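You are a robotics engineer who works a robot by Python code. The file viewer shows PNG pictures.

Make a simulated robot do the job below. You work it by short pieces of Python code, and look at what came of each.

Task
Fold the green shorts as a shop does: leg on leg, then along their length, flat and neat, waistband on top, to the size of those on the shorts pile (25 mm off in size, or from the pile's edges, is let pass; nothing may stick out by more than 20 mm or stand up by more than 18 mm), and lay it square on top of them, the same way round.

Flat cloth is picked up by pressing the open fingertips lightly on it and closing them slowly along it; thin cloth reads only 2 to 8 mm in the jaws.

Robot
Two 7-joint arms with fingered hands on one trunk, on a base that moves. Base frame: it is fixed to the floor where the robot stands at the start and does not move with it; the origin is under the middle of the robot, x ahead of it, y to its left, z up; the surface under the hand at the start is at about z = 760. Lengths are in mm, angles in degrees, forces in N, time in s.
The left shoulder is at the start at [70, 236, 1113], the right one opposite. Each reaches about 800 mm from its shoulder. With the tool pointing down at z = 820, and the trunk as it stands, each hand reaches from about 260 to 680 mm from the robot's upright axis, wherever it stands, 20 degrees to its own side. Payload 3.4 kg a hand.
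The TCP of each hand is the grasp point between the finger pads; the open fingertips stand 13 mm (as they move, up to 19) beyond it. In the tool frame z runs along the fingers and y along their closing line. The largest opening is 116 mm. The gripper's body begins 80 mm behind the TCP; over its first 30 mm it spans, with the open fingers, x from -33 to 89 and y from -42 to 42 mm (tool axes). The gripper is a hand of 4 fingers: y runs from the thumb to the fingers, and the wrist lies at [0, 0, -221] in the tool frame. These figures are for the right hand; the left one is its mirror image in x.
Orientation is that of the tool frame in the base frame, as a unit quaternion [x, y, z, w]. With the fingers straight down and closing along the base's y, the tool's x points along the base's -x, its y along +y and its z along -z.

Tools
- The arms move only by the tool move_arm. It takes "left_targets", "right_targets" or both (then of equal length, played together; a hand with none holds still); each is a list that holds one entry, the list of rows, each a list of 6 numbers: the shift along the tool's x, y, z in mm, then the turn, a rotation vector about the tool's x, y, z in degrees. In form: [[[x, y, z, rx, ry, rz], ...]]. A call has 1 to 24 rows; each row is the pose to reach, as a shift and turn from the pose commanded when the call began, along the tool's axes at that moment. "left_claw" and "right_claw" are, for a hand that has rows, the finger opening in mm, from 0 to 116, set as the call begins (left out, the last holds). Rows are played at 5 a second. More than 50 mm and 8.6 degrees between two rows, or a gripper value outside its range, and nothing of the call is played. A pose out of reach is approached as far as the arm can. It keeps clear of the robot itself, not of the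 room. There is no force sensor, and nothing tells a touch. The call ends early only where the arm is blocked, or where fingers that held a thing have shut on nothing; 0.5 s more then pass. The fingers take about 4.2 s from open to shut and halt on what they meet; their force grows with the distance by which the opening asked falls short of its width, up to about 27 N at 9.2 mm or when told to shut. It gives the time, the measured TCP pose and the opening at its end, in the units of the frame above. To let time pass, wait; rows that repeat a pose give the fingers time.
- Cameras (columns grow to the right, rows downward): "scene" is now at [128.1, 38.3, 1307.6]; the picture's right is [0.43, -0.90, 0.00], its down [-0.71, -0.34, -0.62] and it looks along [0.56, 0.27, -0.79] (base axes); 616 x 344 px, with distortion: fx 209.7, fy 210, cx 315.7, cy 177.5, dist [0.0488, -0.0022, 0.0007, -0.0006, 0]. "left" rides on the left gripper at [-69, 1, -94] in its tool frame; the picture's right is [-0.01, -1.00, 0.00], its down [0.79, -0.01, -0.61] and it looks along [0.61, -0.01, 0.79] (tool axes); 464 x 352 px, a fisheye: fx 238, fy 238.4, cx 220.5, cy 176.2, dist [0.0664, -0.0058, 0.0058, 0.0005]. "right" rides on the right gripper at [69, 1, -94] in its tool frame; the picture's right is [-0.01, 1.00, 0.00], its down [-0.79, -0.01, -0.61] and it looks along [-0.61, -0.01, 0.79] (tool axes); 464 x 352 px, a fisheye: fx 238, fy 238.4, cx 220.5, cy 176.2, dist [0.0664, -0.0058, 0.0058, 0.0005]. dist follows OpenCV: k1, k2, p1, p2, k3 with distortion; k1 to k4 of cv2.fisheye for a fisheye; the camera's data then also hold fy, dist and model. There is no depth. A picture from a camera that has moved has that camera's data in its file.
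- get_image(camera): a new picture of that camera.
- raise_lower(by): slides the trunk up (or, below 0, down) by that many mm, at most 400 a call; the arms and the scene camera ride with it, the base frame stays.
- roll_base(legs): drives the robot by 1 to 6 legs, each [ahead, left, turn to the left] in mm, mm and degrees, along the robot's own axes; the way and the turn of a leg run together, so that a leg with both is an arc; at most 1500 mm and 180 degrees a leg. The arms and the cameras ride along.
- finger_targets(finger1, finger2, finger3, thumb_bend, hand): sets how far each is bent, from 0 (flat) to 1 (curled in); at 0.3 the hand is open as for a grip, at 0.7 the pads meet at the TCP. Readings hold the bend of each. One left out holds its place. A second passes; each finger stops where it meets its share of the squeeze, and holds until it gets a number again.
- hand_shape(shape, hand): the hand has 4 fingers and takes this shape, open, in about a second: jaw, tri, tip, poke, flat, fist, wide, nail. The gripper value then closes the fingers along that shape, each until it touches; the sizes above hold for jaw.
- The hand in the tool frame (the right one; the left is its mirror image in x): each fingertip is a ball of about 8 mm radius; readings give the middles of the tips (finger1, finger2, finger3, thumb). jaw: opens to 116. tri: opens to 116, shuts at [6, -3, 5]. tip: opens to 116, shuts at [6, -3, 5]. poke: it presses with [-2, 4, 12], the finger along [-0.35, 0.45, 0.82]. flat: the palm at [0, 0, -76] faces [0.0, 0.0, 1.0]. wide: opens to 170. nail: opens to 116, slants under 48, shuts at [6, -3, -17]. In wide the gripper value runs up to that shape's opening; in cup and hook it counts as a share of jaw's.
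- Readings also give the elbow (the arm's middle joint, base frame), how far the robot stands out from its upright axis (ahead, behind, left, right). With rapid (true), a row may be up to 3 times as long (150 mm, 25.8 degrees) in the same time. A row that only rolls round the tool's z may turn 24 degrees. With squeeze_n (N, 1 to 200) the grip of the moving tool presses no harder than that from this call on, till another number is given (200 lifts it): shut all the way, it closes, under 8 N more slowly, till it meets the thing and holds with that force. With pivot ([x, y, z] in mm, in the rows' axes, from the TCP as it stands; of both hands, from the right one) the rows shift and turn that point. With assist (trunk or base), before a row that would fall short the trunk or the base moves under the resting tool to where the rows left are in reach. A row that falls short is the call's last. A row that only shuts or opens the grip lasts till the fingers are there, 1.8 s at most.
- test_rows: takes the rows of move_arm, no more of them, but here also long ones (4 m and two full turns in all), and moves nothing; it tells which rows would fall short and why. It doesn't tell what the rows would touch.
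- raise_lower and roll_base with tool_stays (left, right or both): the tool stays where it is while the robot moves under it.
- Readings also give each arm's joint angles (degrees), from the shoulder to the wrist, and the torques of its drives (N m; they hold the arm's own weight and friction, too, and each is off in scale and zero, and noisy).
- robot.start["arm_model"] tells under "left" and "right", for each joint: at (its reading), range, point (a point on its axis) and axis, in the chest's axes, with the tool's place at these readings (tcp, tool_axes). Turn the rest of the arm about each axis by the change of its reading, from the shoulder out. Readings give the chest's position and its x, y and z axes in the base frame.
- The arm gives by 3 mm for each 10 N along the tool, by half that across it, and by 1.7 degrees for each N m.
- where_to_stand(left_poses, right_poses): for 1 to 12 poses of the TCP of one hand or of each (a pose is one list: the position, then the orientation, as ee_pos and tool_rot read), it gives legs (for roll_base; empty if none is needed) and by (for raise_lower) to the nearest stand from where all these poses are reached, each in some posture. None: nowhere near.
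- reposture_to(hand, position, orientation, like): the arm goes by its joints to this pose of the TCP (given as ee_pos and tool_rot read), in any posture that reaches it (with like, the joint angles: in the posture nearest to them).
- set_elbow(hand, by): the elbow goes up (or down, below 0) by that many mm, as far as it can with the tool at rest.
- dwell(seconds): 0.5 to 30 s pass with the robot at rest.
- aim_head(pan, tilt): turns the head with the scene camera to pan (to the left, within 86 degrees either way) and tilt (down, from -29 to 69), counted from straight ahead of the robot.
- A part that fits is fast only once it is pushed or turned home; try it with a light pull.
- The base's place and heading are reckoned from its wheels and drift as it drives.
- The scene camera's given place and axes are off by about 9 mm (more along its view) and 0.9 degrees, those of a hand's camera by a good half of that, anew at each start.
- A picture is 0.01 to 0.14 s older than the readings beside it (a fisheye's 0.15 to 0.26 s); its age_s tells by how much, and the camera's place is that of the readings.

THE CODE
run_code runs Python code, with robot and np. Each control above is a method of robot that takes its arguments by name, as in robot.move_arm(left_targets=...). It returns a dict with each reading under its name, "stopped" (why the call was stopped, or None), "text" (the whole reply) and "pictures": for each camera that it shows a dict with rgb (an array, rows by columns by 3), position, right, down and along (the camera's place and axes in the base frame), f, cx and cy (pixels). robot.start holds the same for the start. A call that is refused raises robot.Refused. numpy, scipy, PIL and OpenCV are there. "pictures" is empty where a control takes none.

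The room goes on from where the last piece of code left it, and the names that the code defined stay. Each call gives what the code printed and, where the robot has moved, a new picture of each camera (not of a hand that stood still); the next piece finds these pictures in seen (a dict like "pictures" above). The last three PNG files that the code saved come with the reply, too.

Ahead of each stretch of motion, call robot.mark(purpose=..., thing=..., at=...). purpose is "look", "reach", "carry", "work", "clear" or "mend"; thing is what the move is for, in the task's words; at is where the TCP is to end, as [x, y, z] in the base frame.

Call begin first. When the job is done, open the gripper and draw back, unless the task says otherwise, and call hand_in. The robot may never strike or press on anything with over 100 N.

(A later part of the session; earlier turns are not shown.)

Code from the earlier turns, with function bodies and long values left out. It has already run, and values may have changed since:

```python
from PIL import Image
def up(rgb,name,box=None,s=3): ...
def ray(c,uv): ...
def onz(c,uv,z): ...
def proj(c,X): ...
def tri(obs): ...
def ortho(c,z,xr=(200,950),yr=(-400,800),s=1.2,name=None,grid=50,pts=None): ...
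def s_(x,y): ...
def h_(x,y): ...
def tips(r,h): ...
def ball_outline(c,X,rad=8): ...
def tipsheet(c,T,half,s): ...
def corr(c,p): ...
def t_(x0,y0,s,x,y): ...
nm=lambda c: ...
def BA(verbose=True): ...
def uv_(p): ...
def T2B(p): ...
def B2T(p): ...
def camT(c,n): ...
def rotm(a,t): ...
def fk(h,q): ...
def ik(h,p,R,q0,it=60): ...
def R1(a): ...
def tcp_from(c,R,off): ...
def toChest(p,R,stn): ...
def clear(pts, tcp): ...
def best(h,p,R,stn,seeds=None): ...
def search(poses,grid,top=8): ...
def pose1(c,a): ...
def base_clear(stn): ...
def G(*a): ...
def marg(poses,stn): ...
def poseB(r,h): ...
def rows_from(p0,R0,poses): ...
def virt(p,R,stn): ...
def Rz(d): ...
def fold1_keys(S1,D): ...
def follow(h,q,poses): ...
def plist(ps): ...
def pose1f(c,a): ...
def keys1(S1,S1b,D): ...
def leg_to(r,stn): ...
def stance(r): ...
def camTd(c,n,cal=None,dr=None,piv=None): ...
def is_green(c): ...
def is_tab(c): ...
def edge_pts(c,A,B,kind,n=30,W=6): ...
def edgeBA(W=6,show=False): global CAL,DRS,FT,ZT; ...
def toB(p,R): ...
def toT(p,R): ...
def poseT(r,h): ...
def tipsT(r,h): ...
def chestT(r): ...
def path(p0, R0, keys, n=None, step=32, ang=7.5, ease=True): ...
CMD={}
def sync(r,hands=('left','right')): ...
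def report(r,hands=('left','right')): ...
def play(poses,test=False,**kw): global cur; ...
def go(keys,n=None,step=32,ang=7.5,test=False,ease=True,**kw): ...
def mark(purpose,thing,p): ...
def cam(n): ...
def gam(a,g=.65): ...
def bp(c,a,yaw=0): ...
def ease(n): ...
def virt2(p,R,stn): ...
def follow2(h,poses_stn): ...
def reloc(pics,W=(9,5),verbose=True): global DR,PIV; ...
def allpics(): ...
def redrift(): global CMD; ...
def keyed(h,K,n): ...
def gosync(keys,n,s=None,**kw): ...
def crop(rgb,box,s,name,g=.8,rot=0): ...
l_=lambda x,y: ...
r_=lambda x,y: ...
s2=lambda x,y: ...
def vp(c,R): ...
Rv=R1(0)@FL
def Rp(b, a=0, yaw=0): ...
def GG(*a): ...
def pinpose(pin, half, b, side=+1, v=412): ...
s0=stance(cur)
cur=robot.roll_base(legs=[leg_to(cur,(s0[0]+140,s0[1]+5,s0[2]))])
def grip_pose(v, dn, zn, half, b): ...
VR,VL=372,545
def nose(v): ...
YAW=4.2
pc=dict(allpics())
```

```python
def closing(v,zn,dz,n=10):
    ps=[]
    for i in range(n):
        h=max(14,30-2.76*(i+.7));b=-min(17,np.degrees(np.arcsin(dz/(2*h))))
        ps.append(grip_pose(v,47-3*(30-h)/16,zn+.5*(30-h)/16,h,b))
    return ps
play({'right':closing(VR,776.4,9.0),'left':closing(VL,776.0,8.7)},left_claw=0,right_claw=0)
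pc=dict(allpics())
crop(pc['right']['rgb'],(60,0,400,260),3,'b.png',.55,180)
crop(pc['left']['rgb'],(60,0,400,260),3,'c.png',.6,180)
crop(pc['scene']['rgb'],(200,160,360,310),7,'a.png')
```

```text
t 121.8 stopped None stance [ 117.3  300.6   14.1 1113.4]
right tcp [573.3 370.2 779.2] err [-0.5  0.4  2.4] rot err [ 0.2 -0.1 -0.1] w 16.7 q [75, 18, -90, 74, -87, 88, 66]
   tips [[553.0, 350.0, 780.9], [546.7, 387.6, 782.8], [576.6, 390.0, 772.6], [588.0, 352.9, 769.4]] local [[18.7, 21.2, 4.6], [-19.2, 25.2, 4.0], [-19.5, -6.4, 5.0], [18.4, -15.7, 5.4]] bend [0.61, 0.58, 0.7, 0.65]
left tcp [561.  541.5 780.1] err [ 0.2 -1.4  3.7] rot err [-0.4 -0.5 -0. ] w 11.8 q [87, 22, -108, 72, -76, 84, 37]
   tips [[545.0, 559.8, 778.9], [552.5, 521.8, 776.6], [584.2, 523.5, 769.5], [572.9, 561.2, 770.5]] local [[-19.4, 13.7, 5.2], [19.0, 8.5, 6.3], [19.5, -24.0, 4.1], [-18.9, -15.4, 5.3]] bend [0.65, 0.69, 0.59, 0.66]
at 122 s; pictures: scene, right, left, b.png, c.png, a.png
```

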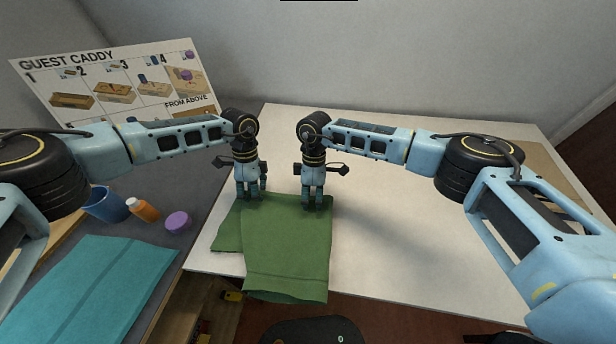

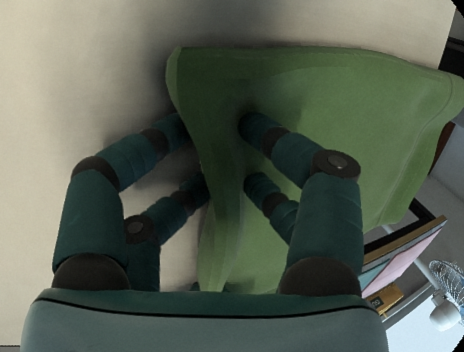

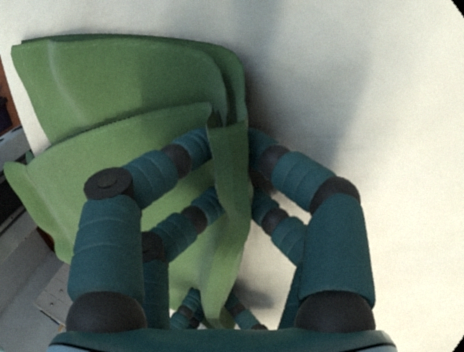

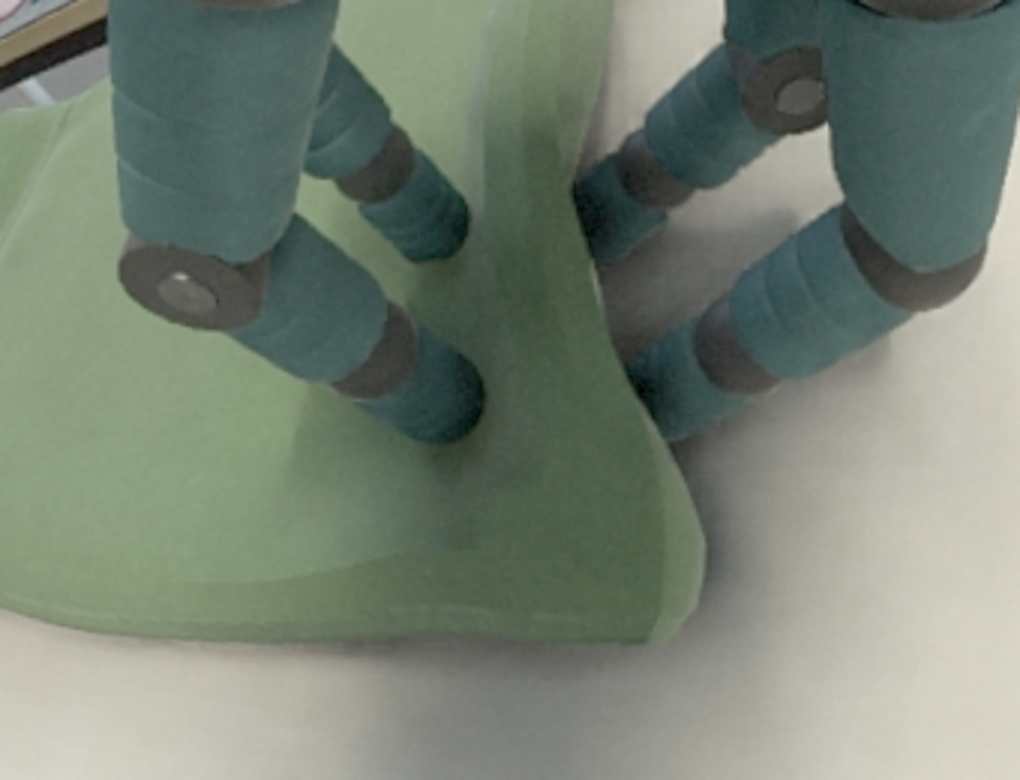

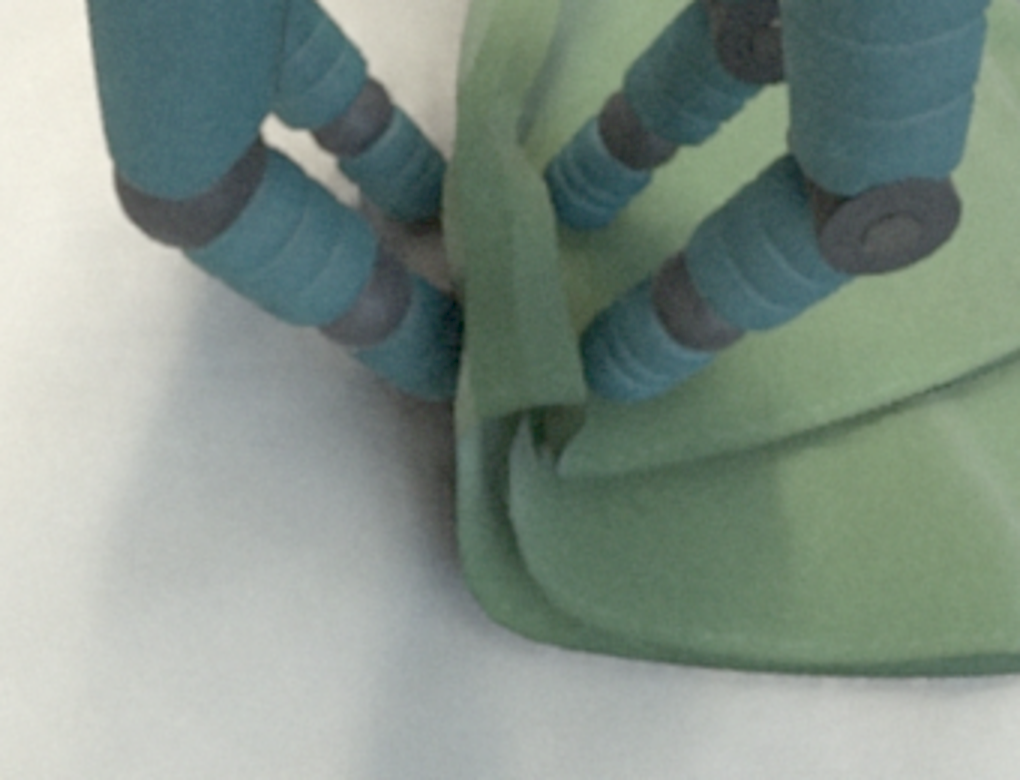

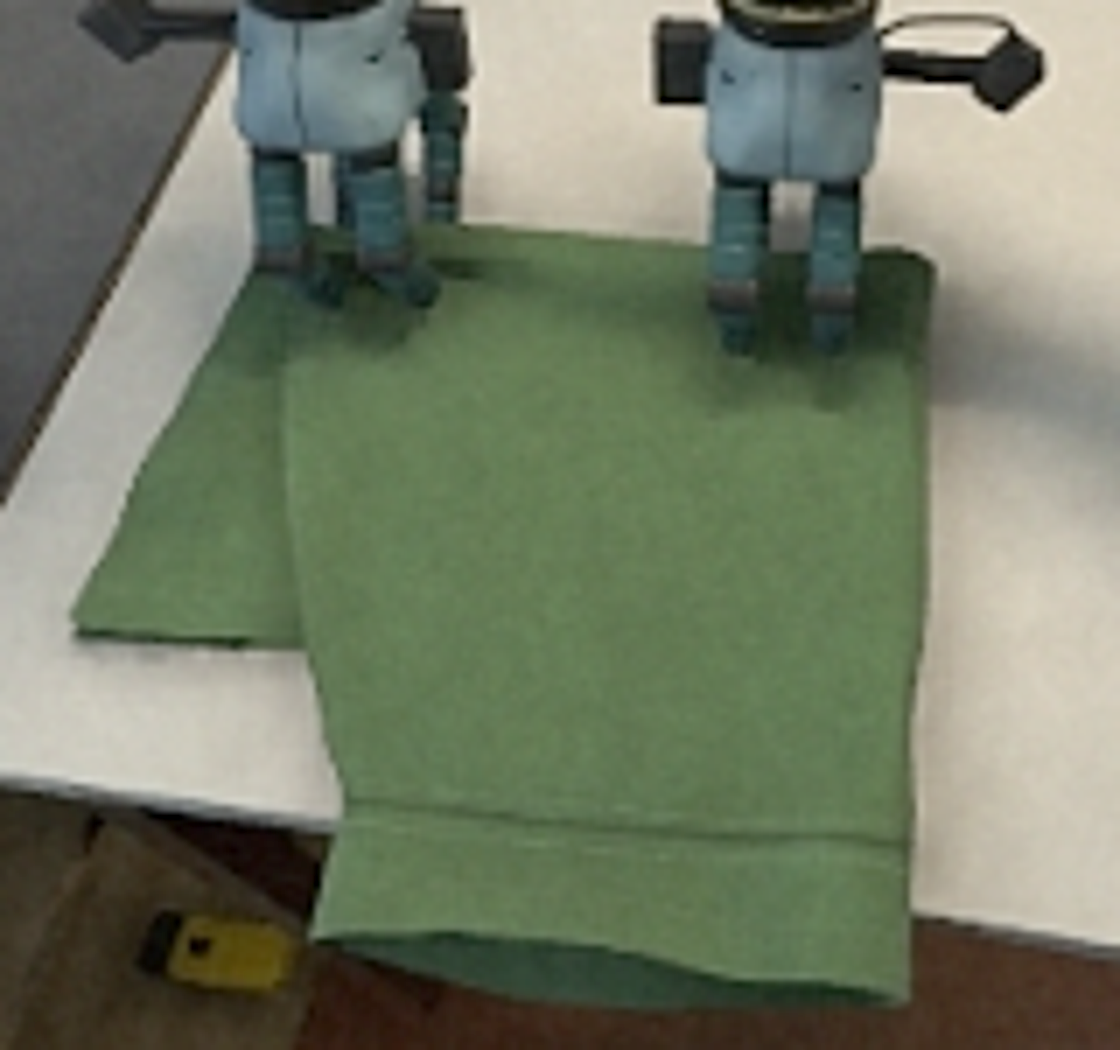

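```python
import inspect
report(cur)
print(CMD)
print(cur.keys())
```

```text
t 121.8 stopped None stance [ 117.3  300.6   14.1 1113.4]
left tcp [561.  541.5 780.1] err [ 0.2 -1.4  3.7] rot err [-0.4 -0.5 -0. ] w 11.8 q [87, 22, -108, 72, -76, 84, 37]
   tips [[545.0, 559.8, 778.9], [552.5, 521.8, 776.6], [584.2, 523.5, 769.5], [572.9, 561.2, 770.5]] local [[-19.4, 13.7, 5.2], [19.0, 8.5, 6.3], [19.5, -24.0, 4.1], [-18.9, -15.4, 5.3]] bend [0.65, 0.69, 0.59, 0.66]
right tcp [573.3 370.2 779.2] err [-0.5  0.4  2.4] rot err [ 0.2 -0.1 -0.1] w 16.7 q [75, 18, -90, 74, -87, 88, 66]
   tips [[553.0, 350.0, 780.9], [546.7, 387.6, 782.8], [576.6, 390.0, 772.6], [588.0, 352.9, 769.4]] local [[18.7, 21.2, 4.6], [-19.2, 25.2, 4.0], [-19.5, -6.4, 5.0], [18.4, -15.7, 5.4]] bend [0.61, 0.58, 0.7, 0.65]
{'left': (array([560.82013853, 542.8479855 , 776.42327611]), array([[ 0.0732382 , -0.95373658, -0.29158653],
       [-0.99731448, -0.07003804, -0.02141278],
       [ 0.        ,  0.2923717 , -0.95630476]])), 'right': (array([573.79513853, 369.8479855 , 776.82327611]), array([[ 0.0732382 , -0.95373658, -0.29158653],
       [-0.99731448, -0.07003804, -0.02141278],
       [ 0.        ,  0.2923717 , -0.95630476]]))}
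dict_keys(['stopped', 'text', 'time_s', 'left_ee_pos', 'left_tool_rot', 'left_width', 'left_shape', 'left_bend', 'left_fingertips', 'left_joint angles', 'left_joint torques', 'left_elbow', 'right_ee_pos', 'right_tool_rot', 'right_width', 'right_shape', 'right_bend', 'right_fingertips', 'right_joint angles', 'right_joint torques', 'right_elbow', "left joints allow a turn about the tool's z of", "right joints allow a turn about the tool's z of", 'trunk travel left (down, up)', 'robot x, y, heading', 'stands out', 'chest position', 'chest axes', 'head pan, tilt', 'pictures'])
at 122 s; pictures: none, as the robot has not moved
```

```python
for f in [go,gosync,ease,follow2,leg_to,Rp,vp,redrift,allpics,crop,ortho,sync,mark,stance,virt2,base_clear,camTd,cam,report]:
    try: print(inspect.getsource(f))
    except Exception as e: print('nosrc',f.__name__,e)
P=allpics()
from PIL import Image
for n in ['scene','left','right']:
    im=Image.fromarray(P[n]['rgb']); im=im.resize((im.width*2,im.height*2),Image.LANCZOS); im.save(f'{n}_now.png')
```

```text
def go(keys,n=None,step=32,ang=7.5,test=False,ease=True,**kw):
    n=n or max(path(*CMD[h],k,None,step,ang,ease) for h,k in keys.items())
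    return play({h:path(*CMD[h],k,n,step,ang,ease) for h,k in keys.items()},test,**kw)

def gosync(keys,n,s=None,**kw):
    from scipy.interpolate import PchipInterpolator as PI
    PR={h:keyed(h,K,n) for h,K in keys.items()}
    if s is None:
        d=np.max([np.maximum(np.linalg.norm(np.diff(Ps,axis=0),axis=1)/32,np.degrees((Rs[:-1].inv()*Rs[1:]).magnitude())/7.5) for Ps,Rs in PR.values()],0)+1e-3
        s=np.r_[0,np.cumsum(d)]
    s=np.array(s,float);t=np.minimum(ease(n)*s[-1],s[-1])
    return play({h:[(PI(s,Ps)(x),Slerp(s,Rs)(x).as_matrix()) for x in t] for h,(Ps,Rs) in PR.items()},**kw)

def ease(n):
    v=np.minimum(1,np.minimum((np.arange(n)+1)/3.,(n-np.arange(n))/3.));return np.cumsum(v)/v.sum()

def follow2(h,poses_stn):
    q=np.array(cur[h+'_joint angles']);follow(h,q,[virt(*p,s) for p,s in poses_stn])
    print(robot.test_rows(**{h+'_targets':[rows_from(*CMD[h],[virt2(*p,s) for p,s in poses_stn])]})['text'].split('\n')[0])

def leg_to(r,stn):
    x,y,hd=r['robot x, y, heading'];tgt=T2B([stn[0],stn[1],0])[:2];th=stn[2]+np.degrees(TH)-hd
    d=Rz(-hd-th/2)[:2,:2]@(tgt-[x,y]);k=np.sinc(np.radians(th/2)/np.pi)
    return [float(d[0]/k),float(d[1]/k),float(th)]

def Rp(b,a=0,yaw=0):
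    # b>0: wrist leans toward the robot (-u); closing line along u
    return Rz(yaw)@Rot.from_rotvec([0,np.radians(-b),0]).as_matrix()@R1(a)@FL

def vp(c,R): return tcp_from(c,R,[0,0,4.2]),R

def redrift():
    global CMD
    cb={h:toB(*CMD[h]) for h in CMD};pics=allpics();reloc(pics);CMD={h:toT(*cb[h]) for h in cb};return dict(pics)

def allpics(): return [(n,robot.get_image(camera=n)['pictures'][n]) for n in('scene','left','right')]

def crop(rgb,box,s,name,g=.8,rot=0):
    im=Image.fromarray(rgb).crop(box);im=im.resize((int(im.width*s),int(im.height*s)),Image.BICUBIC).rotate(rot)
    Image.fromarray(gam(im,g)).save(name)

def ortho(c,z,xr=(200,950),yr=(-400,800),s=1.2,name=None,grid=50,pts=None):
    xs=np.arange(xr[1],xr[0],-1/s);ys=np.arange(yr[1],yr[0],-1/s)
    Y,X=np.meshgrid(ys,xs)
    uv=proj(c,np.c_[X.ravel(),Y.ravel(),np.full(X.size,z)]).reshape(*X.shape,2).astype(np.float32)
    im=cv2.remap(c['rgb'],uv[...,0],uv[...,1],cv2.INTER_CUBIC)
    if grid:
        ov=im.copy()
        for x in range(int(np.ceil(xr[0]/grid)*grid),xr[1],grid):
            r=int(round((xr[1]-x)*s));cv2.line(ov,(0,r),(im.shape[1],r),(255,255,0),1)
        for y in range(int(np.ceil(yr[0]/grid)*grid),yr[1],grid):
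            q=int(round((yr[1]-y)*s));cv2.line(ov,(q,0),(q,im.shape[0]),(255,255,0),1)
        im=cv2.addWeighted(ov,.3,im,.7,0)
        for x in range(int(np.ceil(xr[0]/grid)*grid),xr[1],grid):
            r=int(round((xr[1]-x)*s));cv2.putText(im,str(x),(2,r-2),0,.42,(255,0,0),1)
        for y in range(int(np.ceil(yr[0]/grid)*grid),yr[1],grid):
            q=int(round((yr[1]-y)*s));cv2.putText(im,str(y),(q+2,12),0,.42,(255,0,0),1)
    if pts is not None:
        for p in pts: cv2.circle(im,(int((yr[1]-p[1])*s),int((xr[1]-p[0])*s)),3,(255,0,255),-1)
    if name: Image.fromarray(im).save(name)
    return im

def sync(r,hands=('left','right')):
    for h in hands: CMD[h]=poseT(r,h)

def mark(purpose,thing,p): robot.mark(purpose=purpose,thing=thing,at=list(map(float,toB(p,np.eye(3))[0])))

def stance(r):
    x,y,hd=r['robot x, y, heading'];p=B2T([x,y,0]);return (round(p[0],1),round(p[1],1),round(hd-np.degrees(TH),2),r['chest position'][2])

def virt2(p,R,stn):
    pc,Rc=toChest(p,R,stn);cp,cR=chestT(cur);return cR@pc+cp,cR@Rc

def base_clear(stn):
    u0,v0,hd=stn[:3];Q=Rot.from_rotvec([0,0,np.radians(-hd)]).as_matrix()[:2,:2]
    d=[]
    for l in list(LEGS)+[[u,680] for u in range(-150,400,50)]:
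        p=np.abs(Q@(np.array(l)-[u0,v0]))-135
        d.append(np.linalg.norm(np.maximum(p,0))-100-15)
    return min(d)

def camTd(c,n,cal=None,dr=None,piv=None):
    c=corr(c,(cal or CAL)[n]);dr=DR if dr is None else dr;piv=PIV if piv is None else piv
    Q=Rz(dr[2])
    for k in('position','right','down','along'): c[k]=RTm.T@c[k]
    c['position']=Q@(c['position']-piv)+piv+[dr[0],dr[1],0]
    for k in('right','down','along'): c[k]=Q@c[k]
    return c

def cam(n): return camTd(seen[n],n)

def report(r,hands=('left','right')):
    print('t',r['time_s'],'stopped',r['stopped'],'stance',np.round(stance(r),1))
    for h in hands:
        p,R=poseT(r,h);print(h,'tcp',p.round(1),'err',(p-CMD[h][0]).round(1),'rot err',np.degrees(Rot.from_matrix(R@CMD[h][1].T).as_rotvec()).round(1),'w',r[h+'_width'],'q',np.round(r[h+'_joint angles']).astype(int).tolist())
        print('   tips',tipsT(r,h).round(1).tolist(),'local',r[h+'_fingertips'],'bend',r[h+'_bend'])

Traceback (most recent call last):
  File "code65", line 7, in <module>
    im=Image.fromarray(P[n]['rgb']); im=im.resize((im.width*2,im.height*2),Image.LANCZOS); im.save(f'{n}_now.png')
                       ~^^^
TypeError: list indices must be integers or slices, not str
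at 123 s; pictures: none, as the robot has not moved
```

```python
P=dict(P)
for n in ['scene','left','right']:
    im=Image.fromarray(gam(Image.fromarray(P[n]['rgb']),.8)); im=im.resize((im.width*2,im.height*2),Image.LANCZOS); im.save(f'{n}_now.png')
```

```text
at 123 s; pictures: scene_now.png, left_now.png, right_now.png
```

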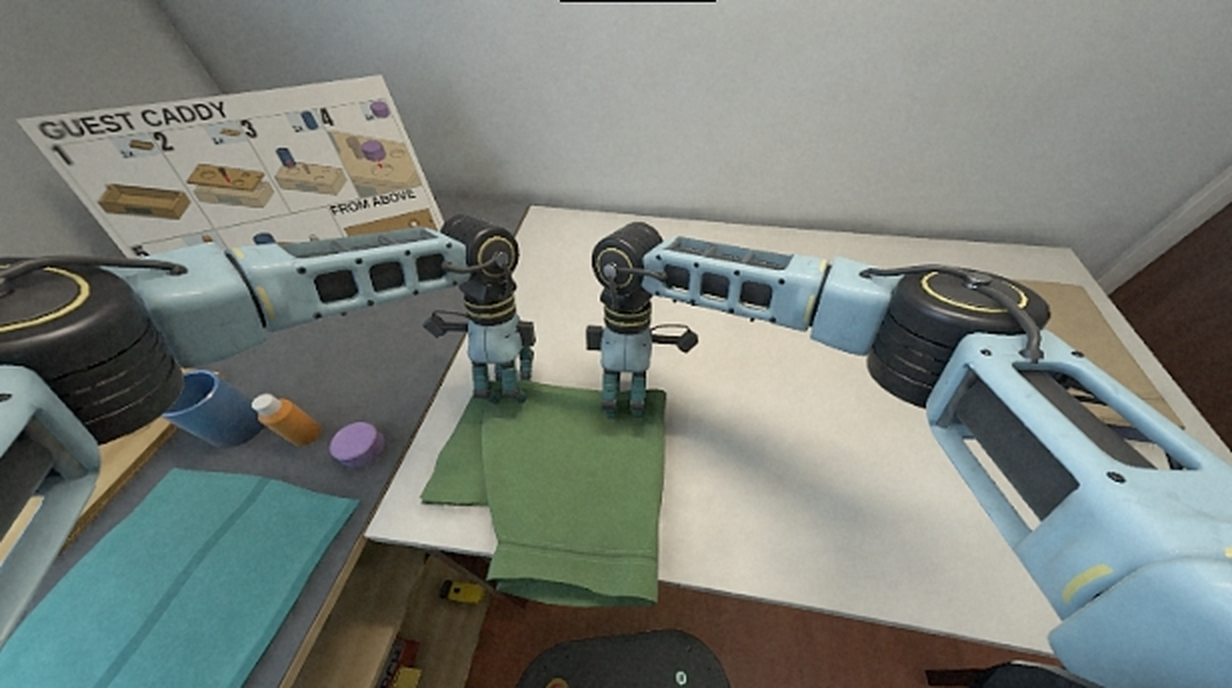

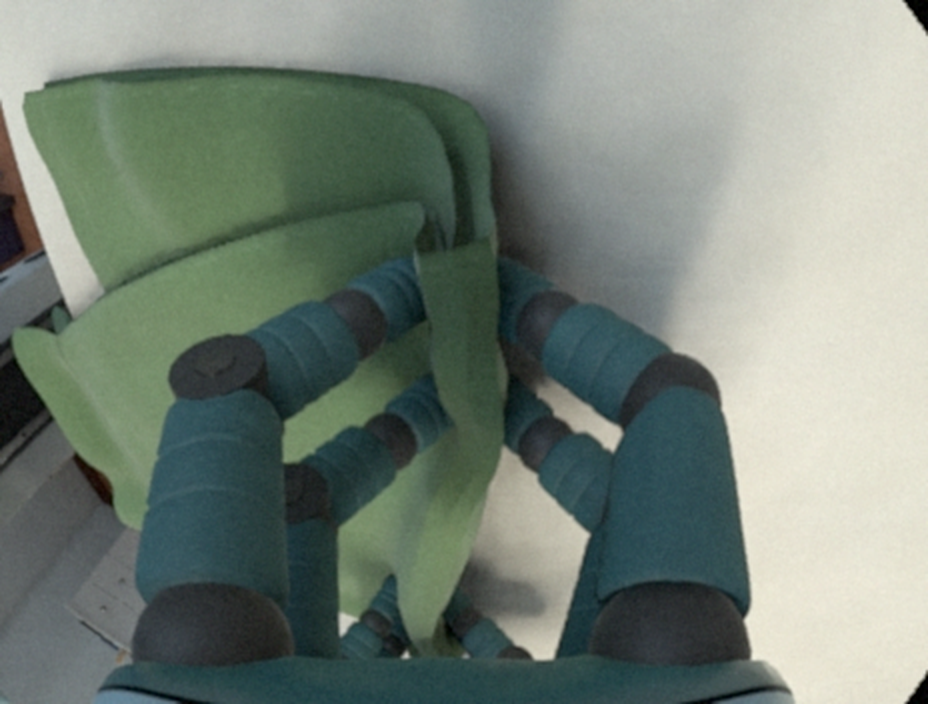

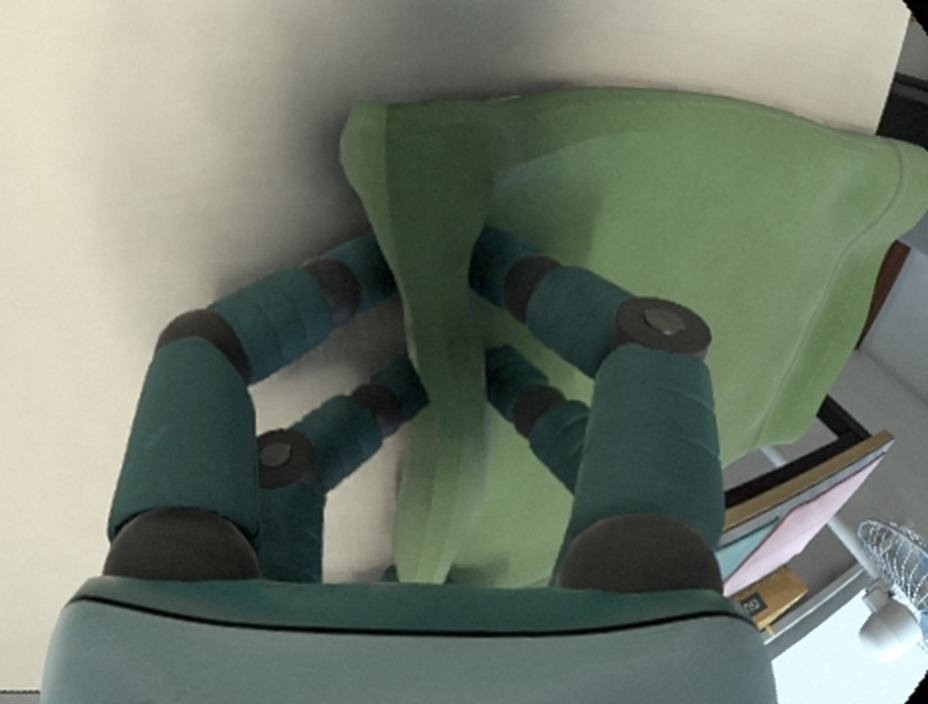

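```python
def bar(c,yaw,b,half=86.7):
    d=Rz(yaw)@np.array([0,1.,0]);c=np.array(c,float)
    return {'left':(c+half*d,Rp(b,0,yaw)),'right':(c-half*d,Rp(b,0,yaw))}
C0=(CMD['left'][0]+CMD['right'][0])/2;print(C0,bar(C0,4.2,-17))
mark('carry','green shorts',[895,-217,805])
seq=[(0,2,-17),(0,4,-17),(0,6,-17),(-1,10,-16.5),(-3,17,-15.5),(-6,26,-14),(-9,35,-12.5),(-11,40,-12)]
ps=[bar(C0+[du,0,dz],4.2,b) for du,dz,b in seq]
play({h:[p[h] for p in ps] for h in('left','right')},left_claw=0,right_claw=0)
```

```text
[567.30763853 456.3479855  776.62327611] {'left': (array([560.95788684, 542.81515067, 776.62327611]), array([[ 0.0732382 , -0.95373658, -0.29158653],
       [-0.99731448, -0.07003804, -0.02141278],
       [ 0.        ,  0.2923717 , -0.95630476]])), 'right': (array([573.65739022, 369.88082032, 776.62327611]), array([[ 0.0732382 , -0.95373658, -0.29158653],
       [-0.99731448, -0.07003804, -0.02141278],
       [ 0.        ,  0.2923717 , -0.95630476]]))}
t 124.6 stopped None stance [ 117.3  300.6   14.  1113.3]
left tcp [549.6 541.1 817. ] err [-0.4 -1.7  0.4] rot err [-0.3  0.1  0.2] w 11.8 q [92, 29, -107, 85, -78, 83, 44]
   tips [[541.5, 559.4, 815.4], [549.7, 521.3, 814.2], [566.7, 523.8, 810.8], [560.0, 559.5, 809.8]] local [[-18.9, 6.2, 2.9], [19.7, 0.8, 3.2], [18.5, -16.7, 2.9], [-17.6, -13.0, 4.5]] bend [0.71, 0.73, 0.64, 0.66]
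right tcp [561.2 370.1 816.4] err [-1.5  0.2 -0.2] rot err [ 0.   0.1 -0.3] w 12.5 q [78, 22, -89, 86, -89, 89, 74]
   tips [[548.5, 350.6, 816.2], [540.6, 387.6, 817.1], [560.1, 389.2, 812.6], [569.3, 351.8, 813.9]] local [[18.6, 13.7, 3.1], [-18.9, 19.1, 3.4], [-19.1, -1.0, 3.7], [18.8, -7.2, 1.0]] bend [0.67, 0.63, 0.73, 0.67]
at 125 s; pictures: scene, right, left
```

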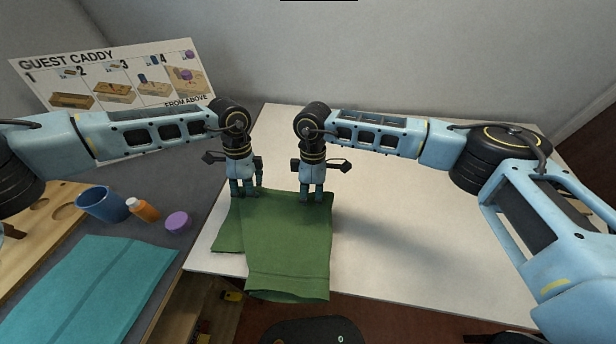

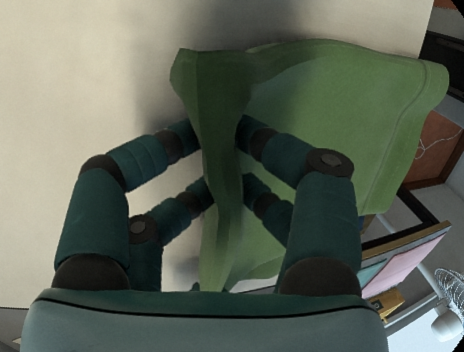

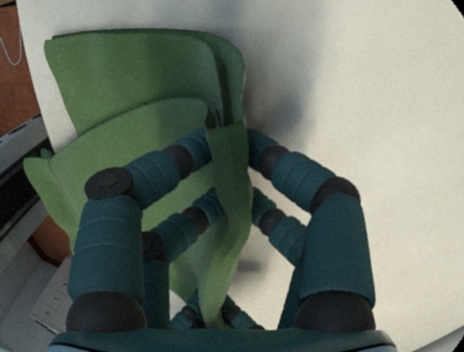

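```python
P=dict(allpics())
crop(P['scene']['rgb'],(190,150,370,320),5,'a.png')
crop(P['left']['rgb'],(0,0,330,352),2.8,'b.png')
crop(P['right']['rgb'],(130,0,464,320),2.8,'c.png',g=.65)
```

```text
at 125 s; pictures: a.png, b.png, c.png
```

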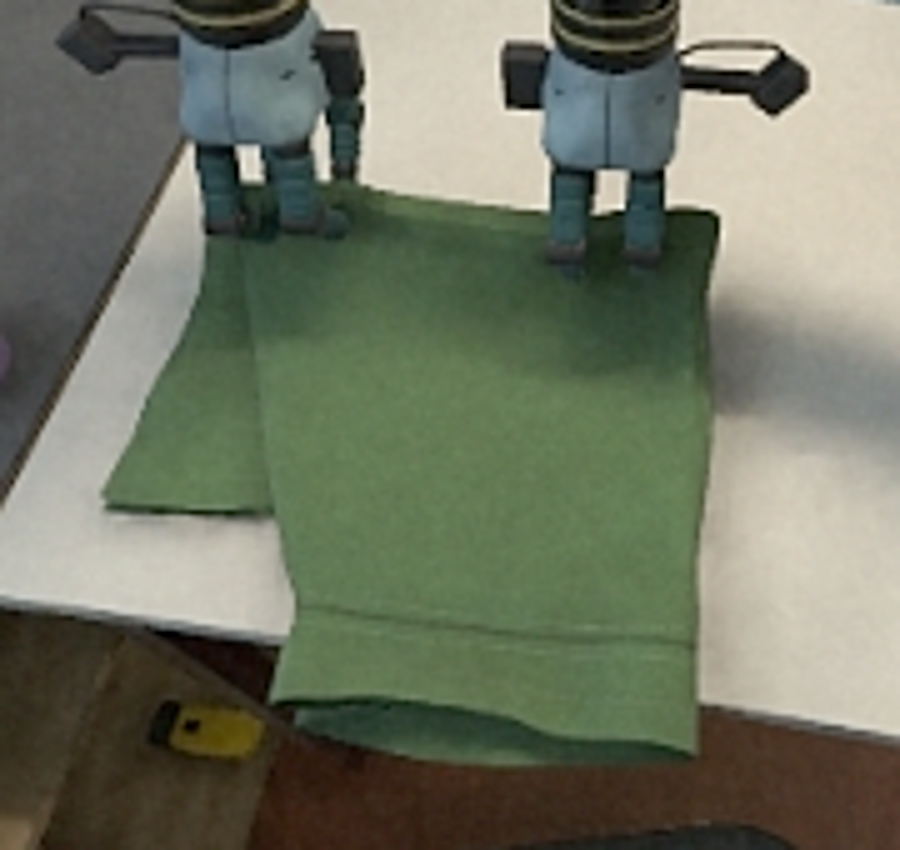

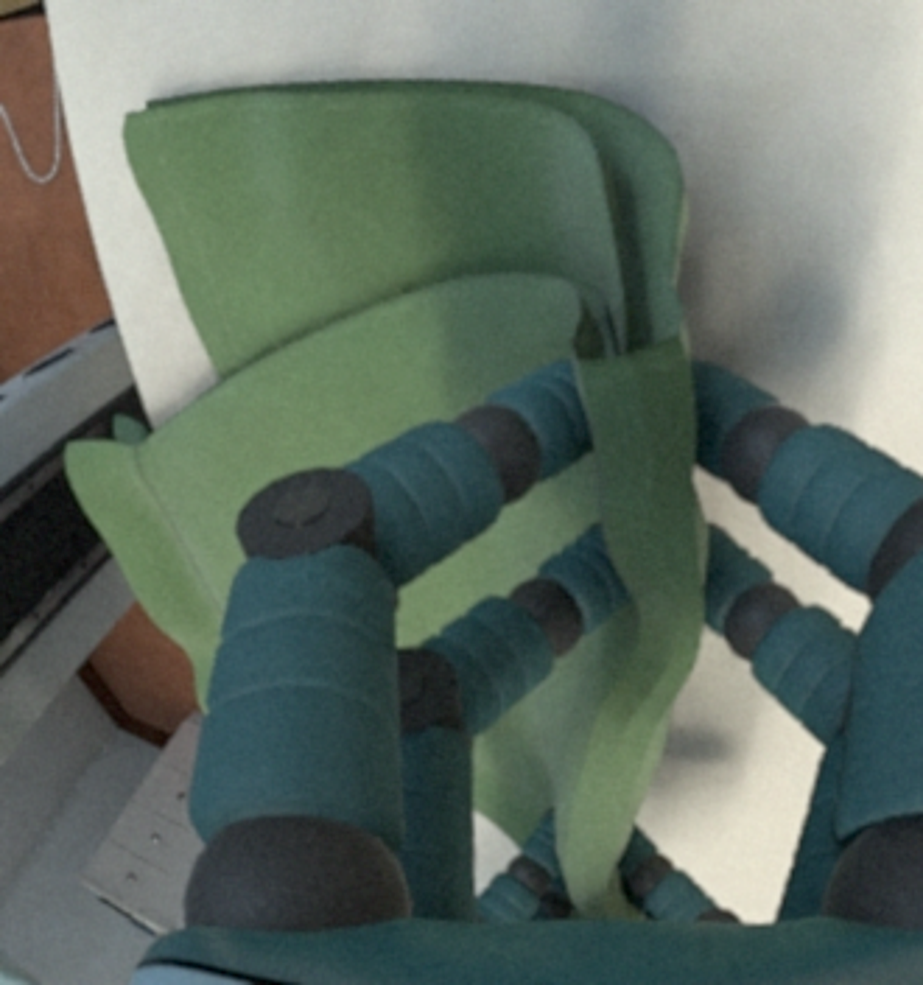

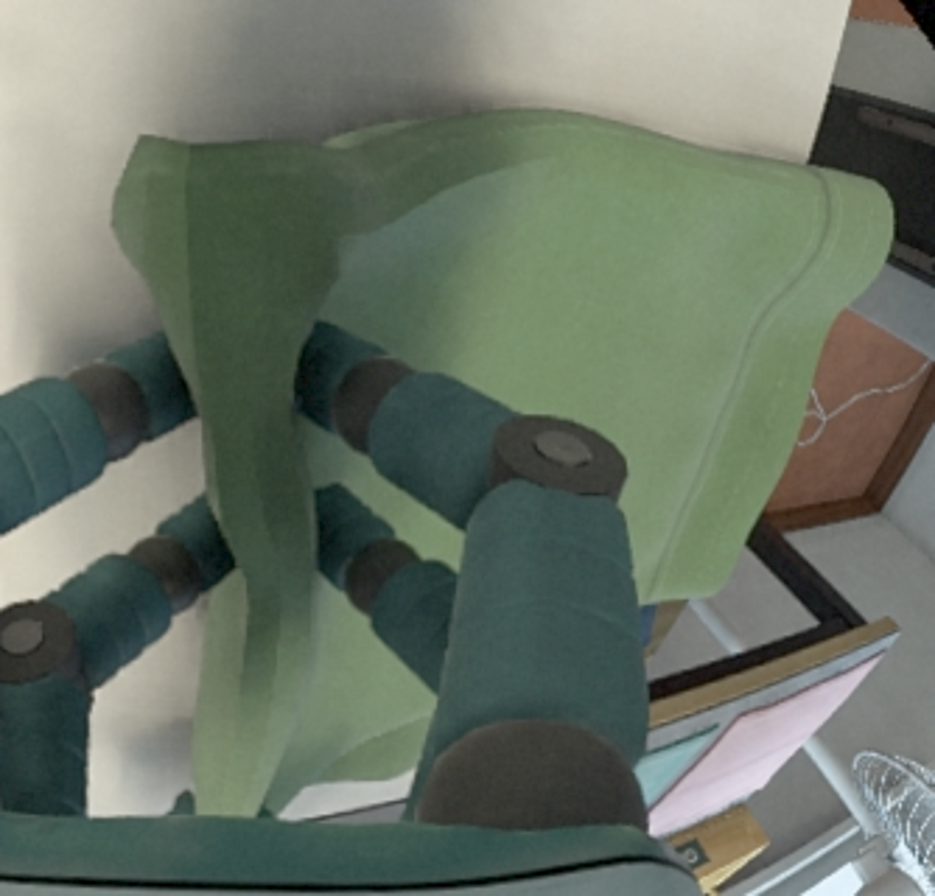

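```python
S1=(265,-65,-11,1113.4);S0=stance(cur)
for bend in(0,8):
  path_=[([600,-215,1065],0),([620,-215,1030],0),([700,-215,960],bend*.3),([800,-215,875],bend*.7),([885,-215,806],bend)]
  for h in('left','right'):
    print(h,bend)
    follow2(h,[(bar([520,440,930],4.2,-5)[h],S0)]+[(bar(c,0,b)[h],S1) for c,b in path_])
print(base_clear(S1))
```

```text
left 0
   [ 104   37 -100  102  -76   89   53] 0.0 258 1165
   [125  20 -93 105 -56  91  95] 0.0 177 1265
   [122  21 -97 105 -60  87  93] 0.0 190 1252
   [ 112   20 -103   95  -70   83   82] 0.0 227 1208
   [  97   13 -104   69  -79   81   65] 0.0 236 1140
   [ 81 -15 -99   5 -84  81  31] 6.8 185 1071
left hand would fall short: row 6 (row 6: the arm is stretched; short by 10.0 mm and 0.0 degrees; the last pose is in reach with the trunk moved by -100.0 mm; with assist the robot looks for a place from which the rows are in reach)
right 0
   [ 96  27 -91 102 -79  91  85] 0.0 241 1142
   [121  50 -92 115 -62 101  56] 0.0 220 1213
   [119  49 -97 114 -67  96  54] 0.0 232 1206
   [ 109   39 -102   99  -75   88   46] 0.0 266 1182
   [  95   22 -102   66  -82   83   32] 0.0 256 1130
   [ 81 -10 -98   4 -84  81   3] 24.6 194 1071
right hand would fall short: row 6 (row 6: the arm is stretched; short by 27.0 mm and 0.0 degrees; no clear posture reaches the last pose from here; it does with the base 100.0 mm ahead and 0.0 to the left; it does with the tool turned by [18.0, -24.0, 0.0] degrees about the base axes; with assist the robot looks for a place from which the rows are in reach)
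left 8
   [ 104   37 -100  102  -76   89   53] 0.0 258 1165
   [125  20 -93 105 -56  91  95] 0.0 177 1265
   [122  21 -97 105 -60  87  93] 0.0 190 1252
   [ 113   20 -104   97  -72   82   84] 0.0 225 1211
   [  98   15 -105   76  -84   77   71] 0.0 239 1146
   [  85    2 -102   40  -91   73   51] 0.0 215 1083
every row is in reach
right 8
   [ 96  27 -91 102 -79  91  85] 0.0 241 1142
   [121  50 -92 115 -62 101  56] 0.0 220 1213
   [119  49 -97 114 -67  96  54] 0.0 232 1206
   [ 109   41 -102  101  -77   87   48] 0.0 264 1182
   [  95   27 -101   75  -86   78   37] 0.0 265 1131
   [ 82   2 -97  26 -89  73  14] 0.0 214 1074
every row is in reach
57.23073817776765
at 125 s; pictures: scene
```

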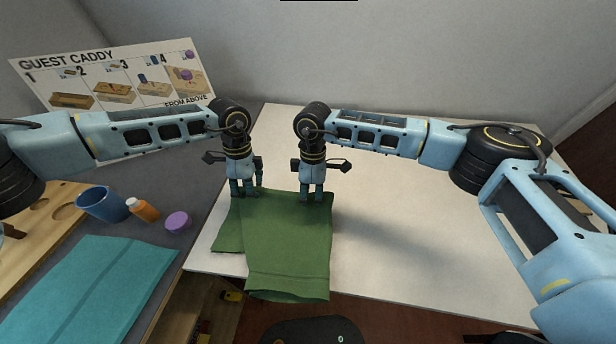

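```python
c=camTd(P['scene'],'scene')
for uv in[(470,338),(500,332),(545,338),(310,316),(262,342),(362,342)]:
    print(uv,np.round(onz(c,np.array(uv,float),0)),np.round(onz(c,np.array(uv,float),300)))
crop(P['scene']['rgb'],(380,240,616,344),4,'a.png',g=.5)
print(leg_to(cur,(265,-68,-10)),base_clear((265,-68,-10)))
# path of the base along the twist
def arc(r,stn,n=10):
    a,l,th=leg_to(r,stn);u0,v0,hd,_=stance(r);out=[]
    for t in np.linspace(0,1,n+1):
        k=np.sinc(np.radians(th*t/2)/np.pi);d=Rz(hd+th*t/2)[:2,:2]@np.array([a,l])*t*k
        s=(u0+d[0],v0+d[1],hd+th*t);out.append((np.round(s),round(base_clear(s))))
    return out
for o in arc(cur,(265,-68,-10)): print(o)
```

```text
(470, 338) [[ 392. -420.    0.]] [[ 362. -250.  300.]]
(500, 332) [[ 442. -568.    0.]] [[ 400. -364.  300.]]
(545, 338) [[ 455. -763.    0.]] [[ 411. -515.  300.]]
(310, 316) [[355. 355.   0.]] [[334. 347. 300.]]
(262, 342) [[224. 567.   0.]] [[233. 510. 300.]]
(362, 342) [[292.  91.   0.]] [[285. 144. 300.]]
[135.65840135710863, -376.28357025201257, -24.02390546463593] 55.930850460506036
(array([117., 301.,  14.]), 101)
(array([139., 267.,  12.]), 131)
(array([159., 232.,   9.]), 152)
(array([178., 197.,   7.]), 180)
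(array([195., 161.,   4.]), 214)
(array([211., 124.,   2.]), 252)
(array([225.,  87.,  -0.]), 232)
(array([237.,  49.,  -3.]), 188)
(array([248.,  10.,  -5.]), 144)
(array([257., -29.,  -8.]), 100)
(array([265., -68., -10.]), 56)
at 125 s; pictures: a.png
```

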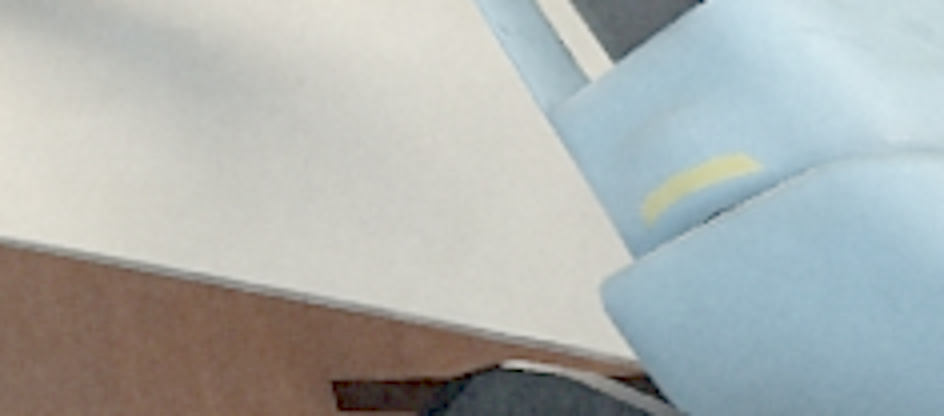

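```python
from scipy.interpolate import PchipInterpolator as PI
def barpath(keys,n):
    K=np.array(keys,float);d=np.linalg.norm(np.diff(K[:,:3],axis=0),axis=1)+1.5*np.abs(np.diff(K[:,3]))*.5
    s=np.r_[0,np.cumsum(d)];X=PI(s,K)(np.minimum(ease(n)*s[-1],s[-1]))
    ps=[bar(x[:3],x[3],x[4]) for x in X]
    return {h:[p[h] for p in ps] for h in('left','right')}
S1=(265,-68,-10,1113.4);S0=stance(cur)
d=Rz(S0[2]-S1[2])[:2,:2]@(np.array([595,-215])-S1[:2])+S0[:2];print(d)
C=(CMD['left'][0]+CMD['right'][0])/2
pp=barpath([[*C,4.2,-12],[545,452,880,4.5,-8],[520,422,975,8,-3],[498,367,1035,15,0],[*d,1052,S0[2]-S1[2],0]],17)
play(pp)
```

```text
[478.56028931 300.65801357]
t 128.5 stopped None stance [ 117.3  300.6   14.1 1114.1]
left tcp [ 443.1  377.6 1051.4] err [-0.1 -2.3 -0.6] rot err [-0.1 -0.3 -0.1] w 11.8 q [122, 19, -90, 108, -58, 90, 99]
   tips [[429.0, 391.9, 1048.9], [450.4, 359.2, 1048.2], [465.9, 367.4, 1048.6], [446.6, 398.7, 1048.0]] local [[-18.8, 7.1, 2.4], [19.7, 0.8, 3.2], [18.5, -16.7, 2.9], [-17.9, -11.7, 3.4]] bend [0.71, 0.73, 0.64, 0.66]
right tcp [ 512.1  220.2 1052.1] err [-1.7 -1.3  0.1] rot err [ 0.1  0.1 -0.1] w 12.5 q [110, 54, -79, 122, -66, 106, 62]
   tips [[507.1, 197.6, 1049.0], [487.0, 229.7, 1048.8], [505.3, 238.0, 1048.4], [526.3, 205.9, 1051.1]] local [[18.6, 13.7, 3.1], [-18.9, 19.1, 3.4], [-19.1, -1.0, 3.7], [18.8, -7.2, 1.0]] bend [0.67, 0.63, 0.73, 0.67]
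at 129 s; pictures: scene, right, left
```

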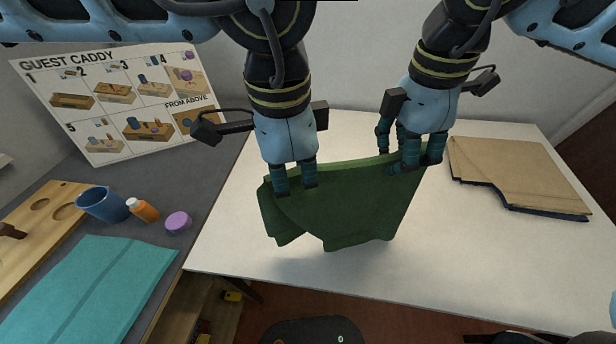

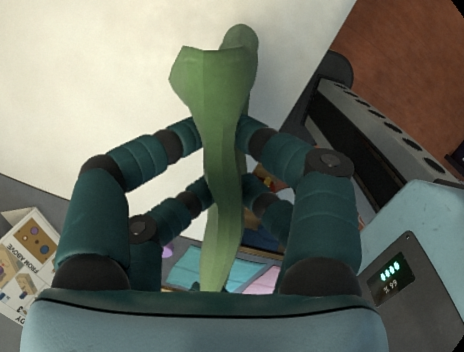

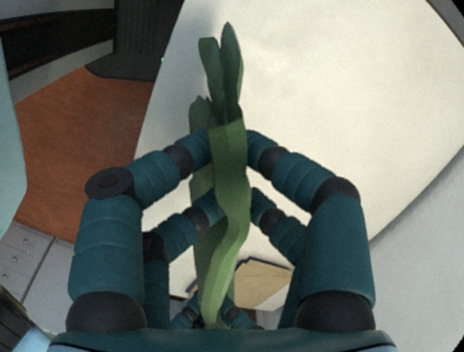

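```python
P=dict(allpics())
crop(P['scene']['rgb'],(230,110,470,290),4.5,'a.png',g=.6)
crop(P['left']['rgb'],(0,0,464,352),2.4,'b.png',g=.7)
crop(P['right']['rgb'],(0,0,464,352),2.4,'c.png',g=.65)
```

```text
at 131 s; pictures: a.png, b.png, c.png
```

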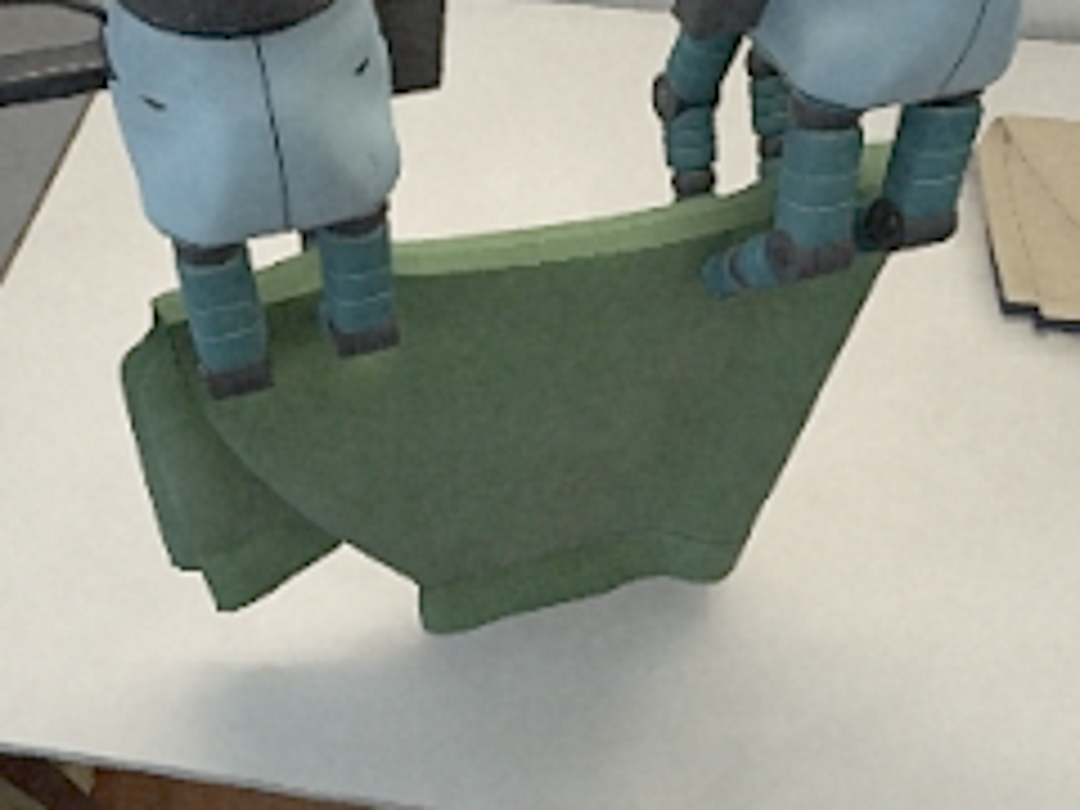

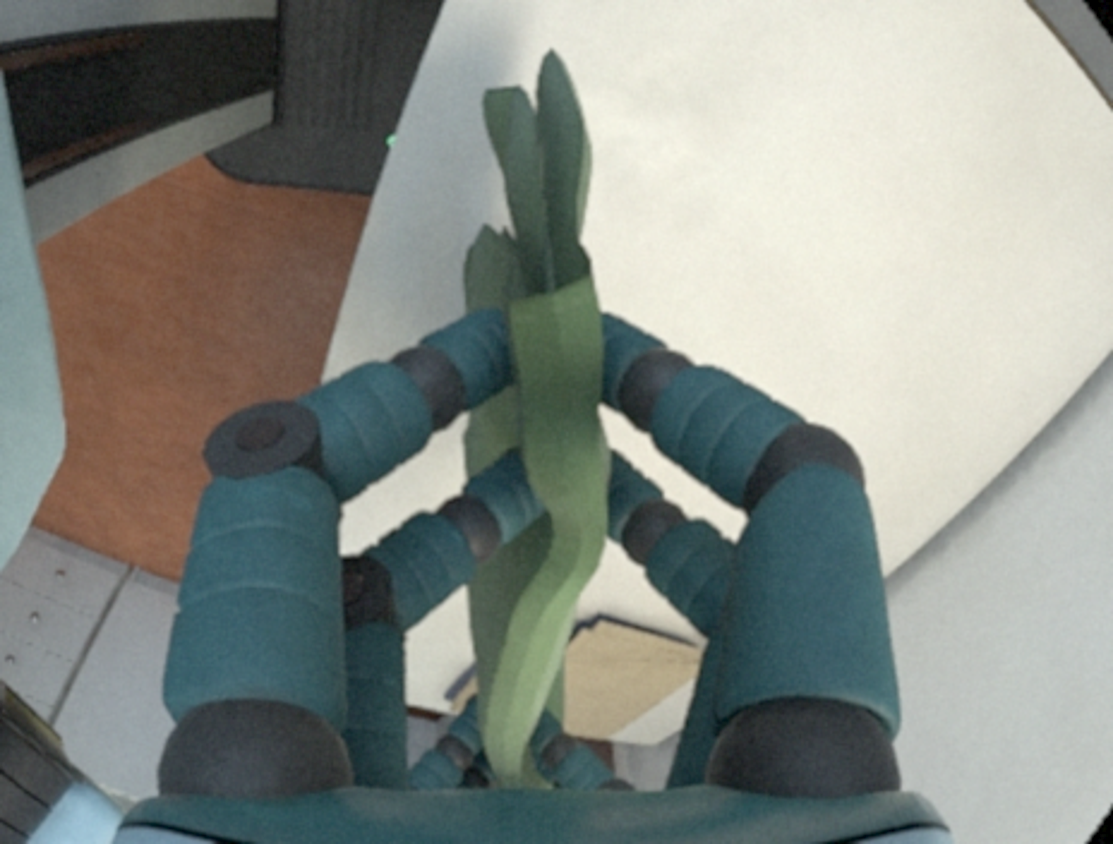

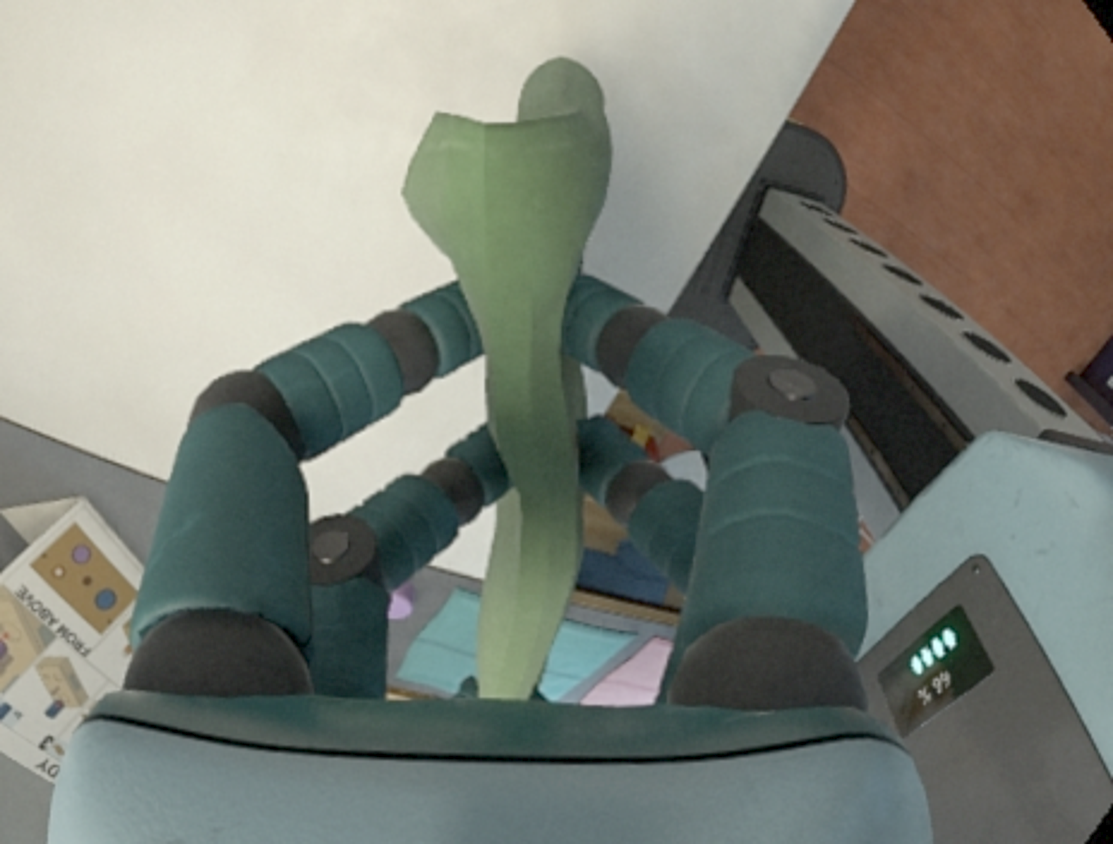

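```python
cs,cl,cr=[camTd(P[n],n) for n in('scene','left','right')]
S=lambda x,y:(230+x/4.5,110+y/4.5);H=lambda x,y:(x/2.4,y/2.4)
C=(poseT(cur,'left')[0]+poseT(cur,'right')[0])/2;Y=Rz(-24.05)
def T(name,obs):
    o=tri(obs);X=o[0] if isinstance(o,tuple) else o
    print(name,np.round(X,1),'bar',np.round(Y@(X-C),1),o[1:] if isinstance(o,tuple) else '')
    return X
T('wb left',[(cs,S(428,630)),(cl,H(487,225))])
T('wb right',[(cs,S(725,578)),(cr,H(575,60))])
T('hem in',[(cs,S(225,610)),(cl,H(487,90))])
T('hem out',[(cs,S(175,568)),(cl,H(552,50))])
T('nose left',[(cs,S(155,298)),(cl,H(590,278))])
X=T('column',[(cl,H(273,124)),(cr,H(765,188))]);print(toChest(X,np.eye(3),stance(cur))[0])
```

```text
wb left [435.8 319.8 769.9] bar [ -29.6   36.2 -281.8] ([4.2, 4.2],)
wb right [497.4 151.4 766.7] bar [ -42.  -142.7 -285. ] ([2.7, 2.7],)
hem in [402.9 414.4 862.2] bar [ -21.1  135.9 -189.6] ([1.7, 1.7],)
hem out [422.1 444.  856.8] bar [   8.5  155.2 -194.9] ([0.7, 0.7],)
nose left [ 434.7  418.1 1061.8] bar [  9.4 126.4  10. ] ([0.8, 0.8],)
column [ 95.3 192.  275.6] bar [-392.7   58.2 -776.2] ([2.1, 2.1],)
[ -47.80302924  -99.98689143 -838.52715777]
at 131 s; pictures: none, as the robot has not moved
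```

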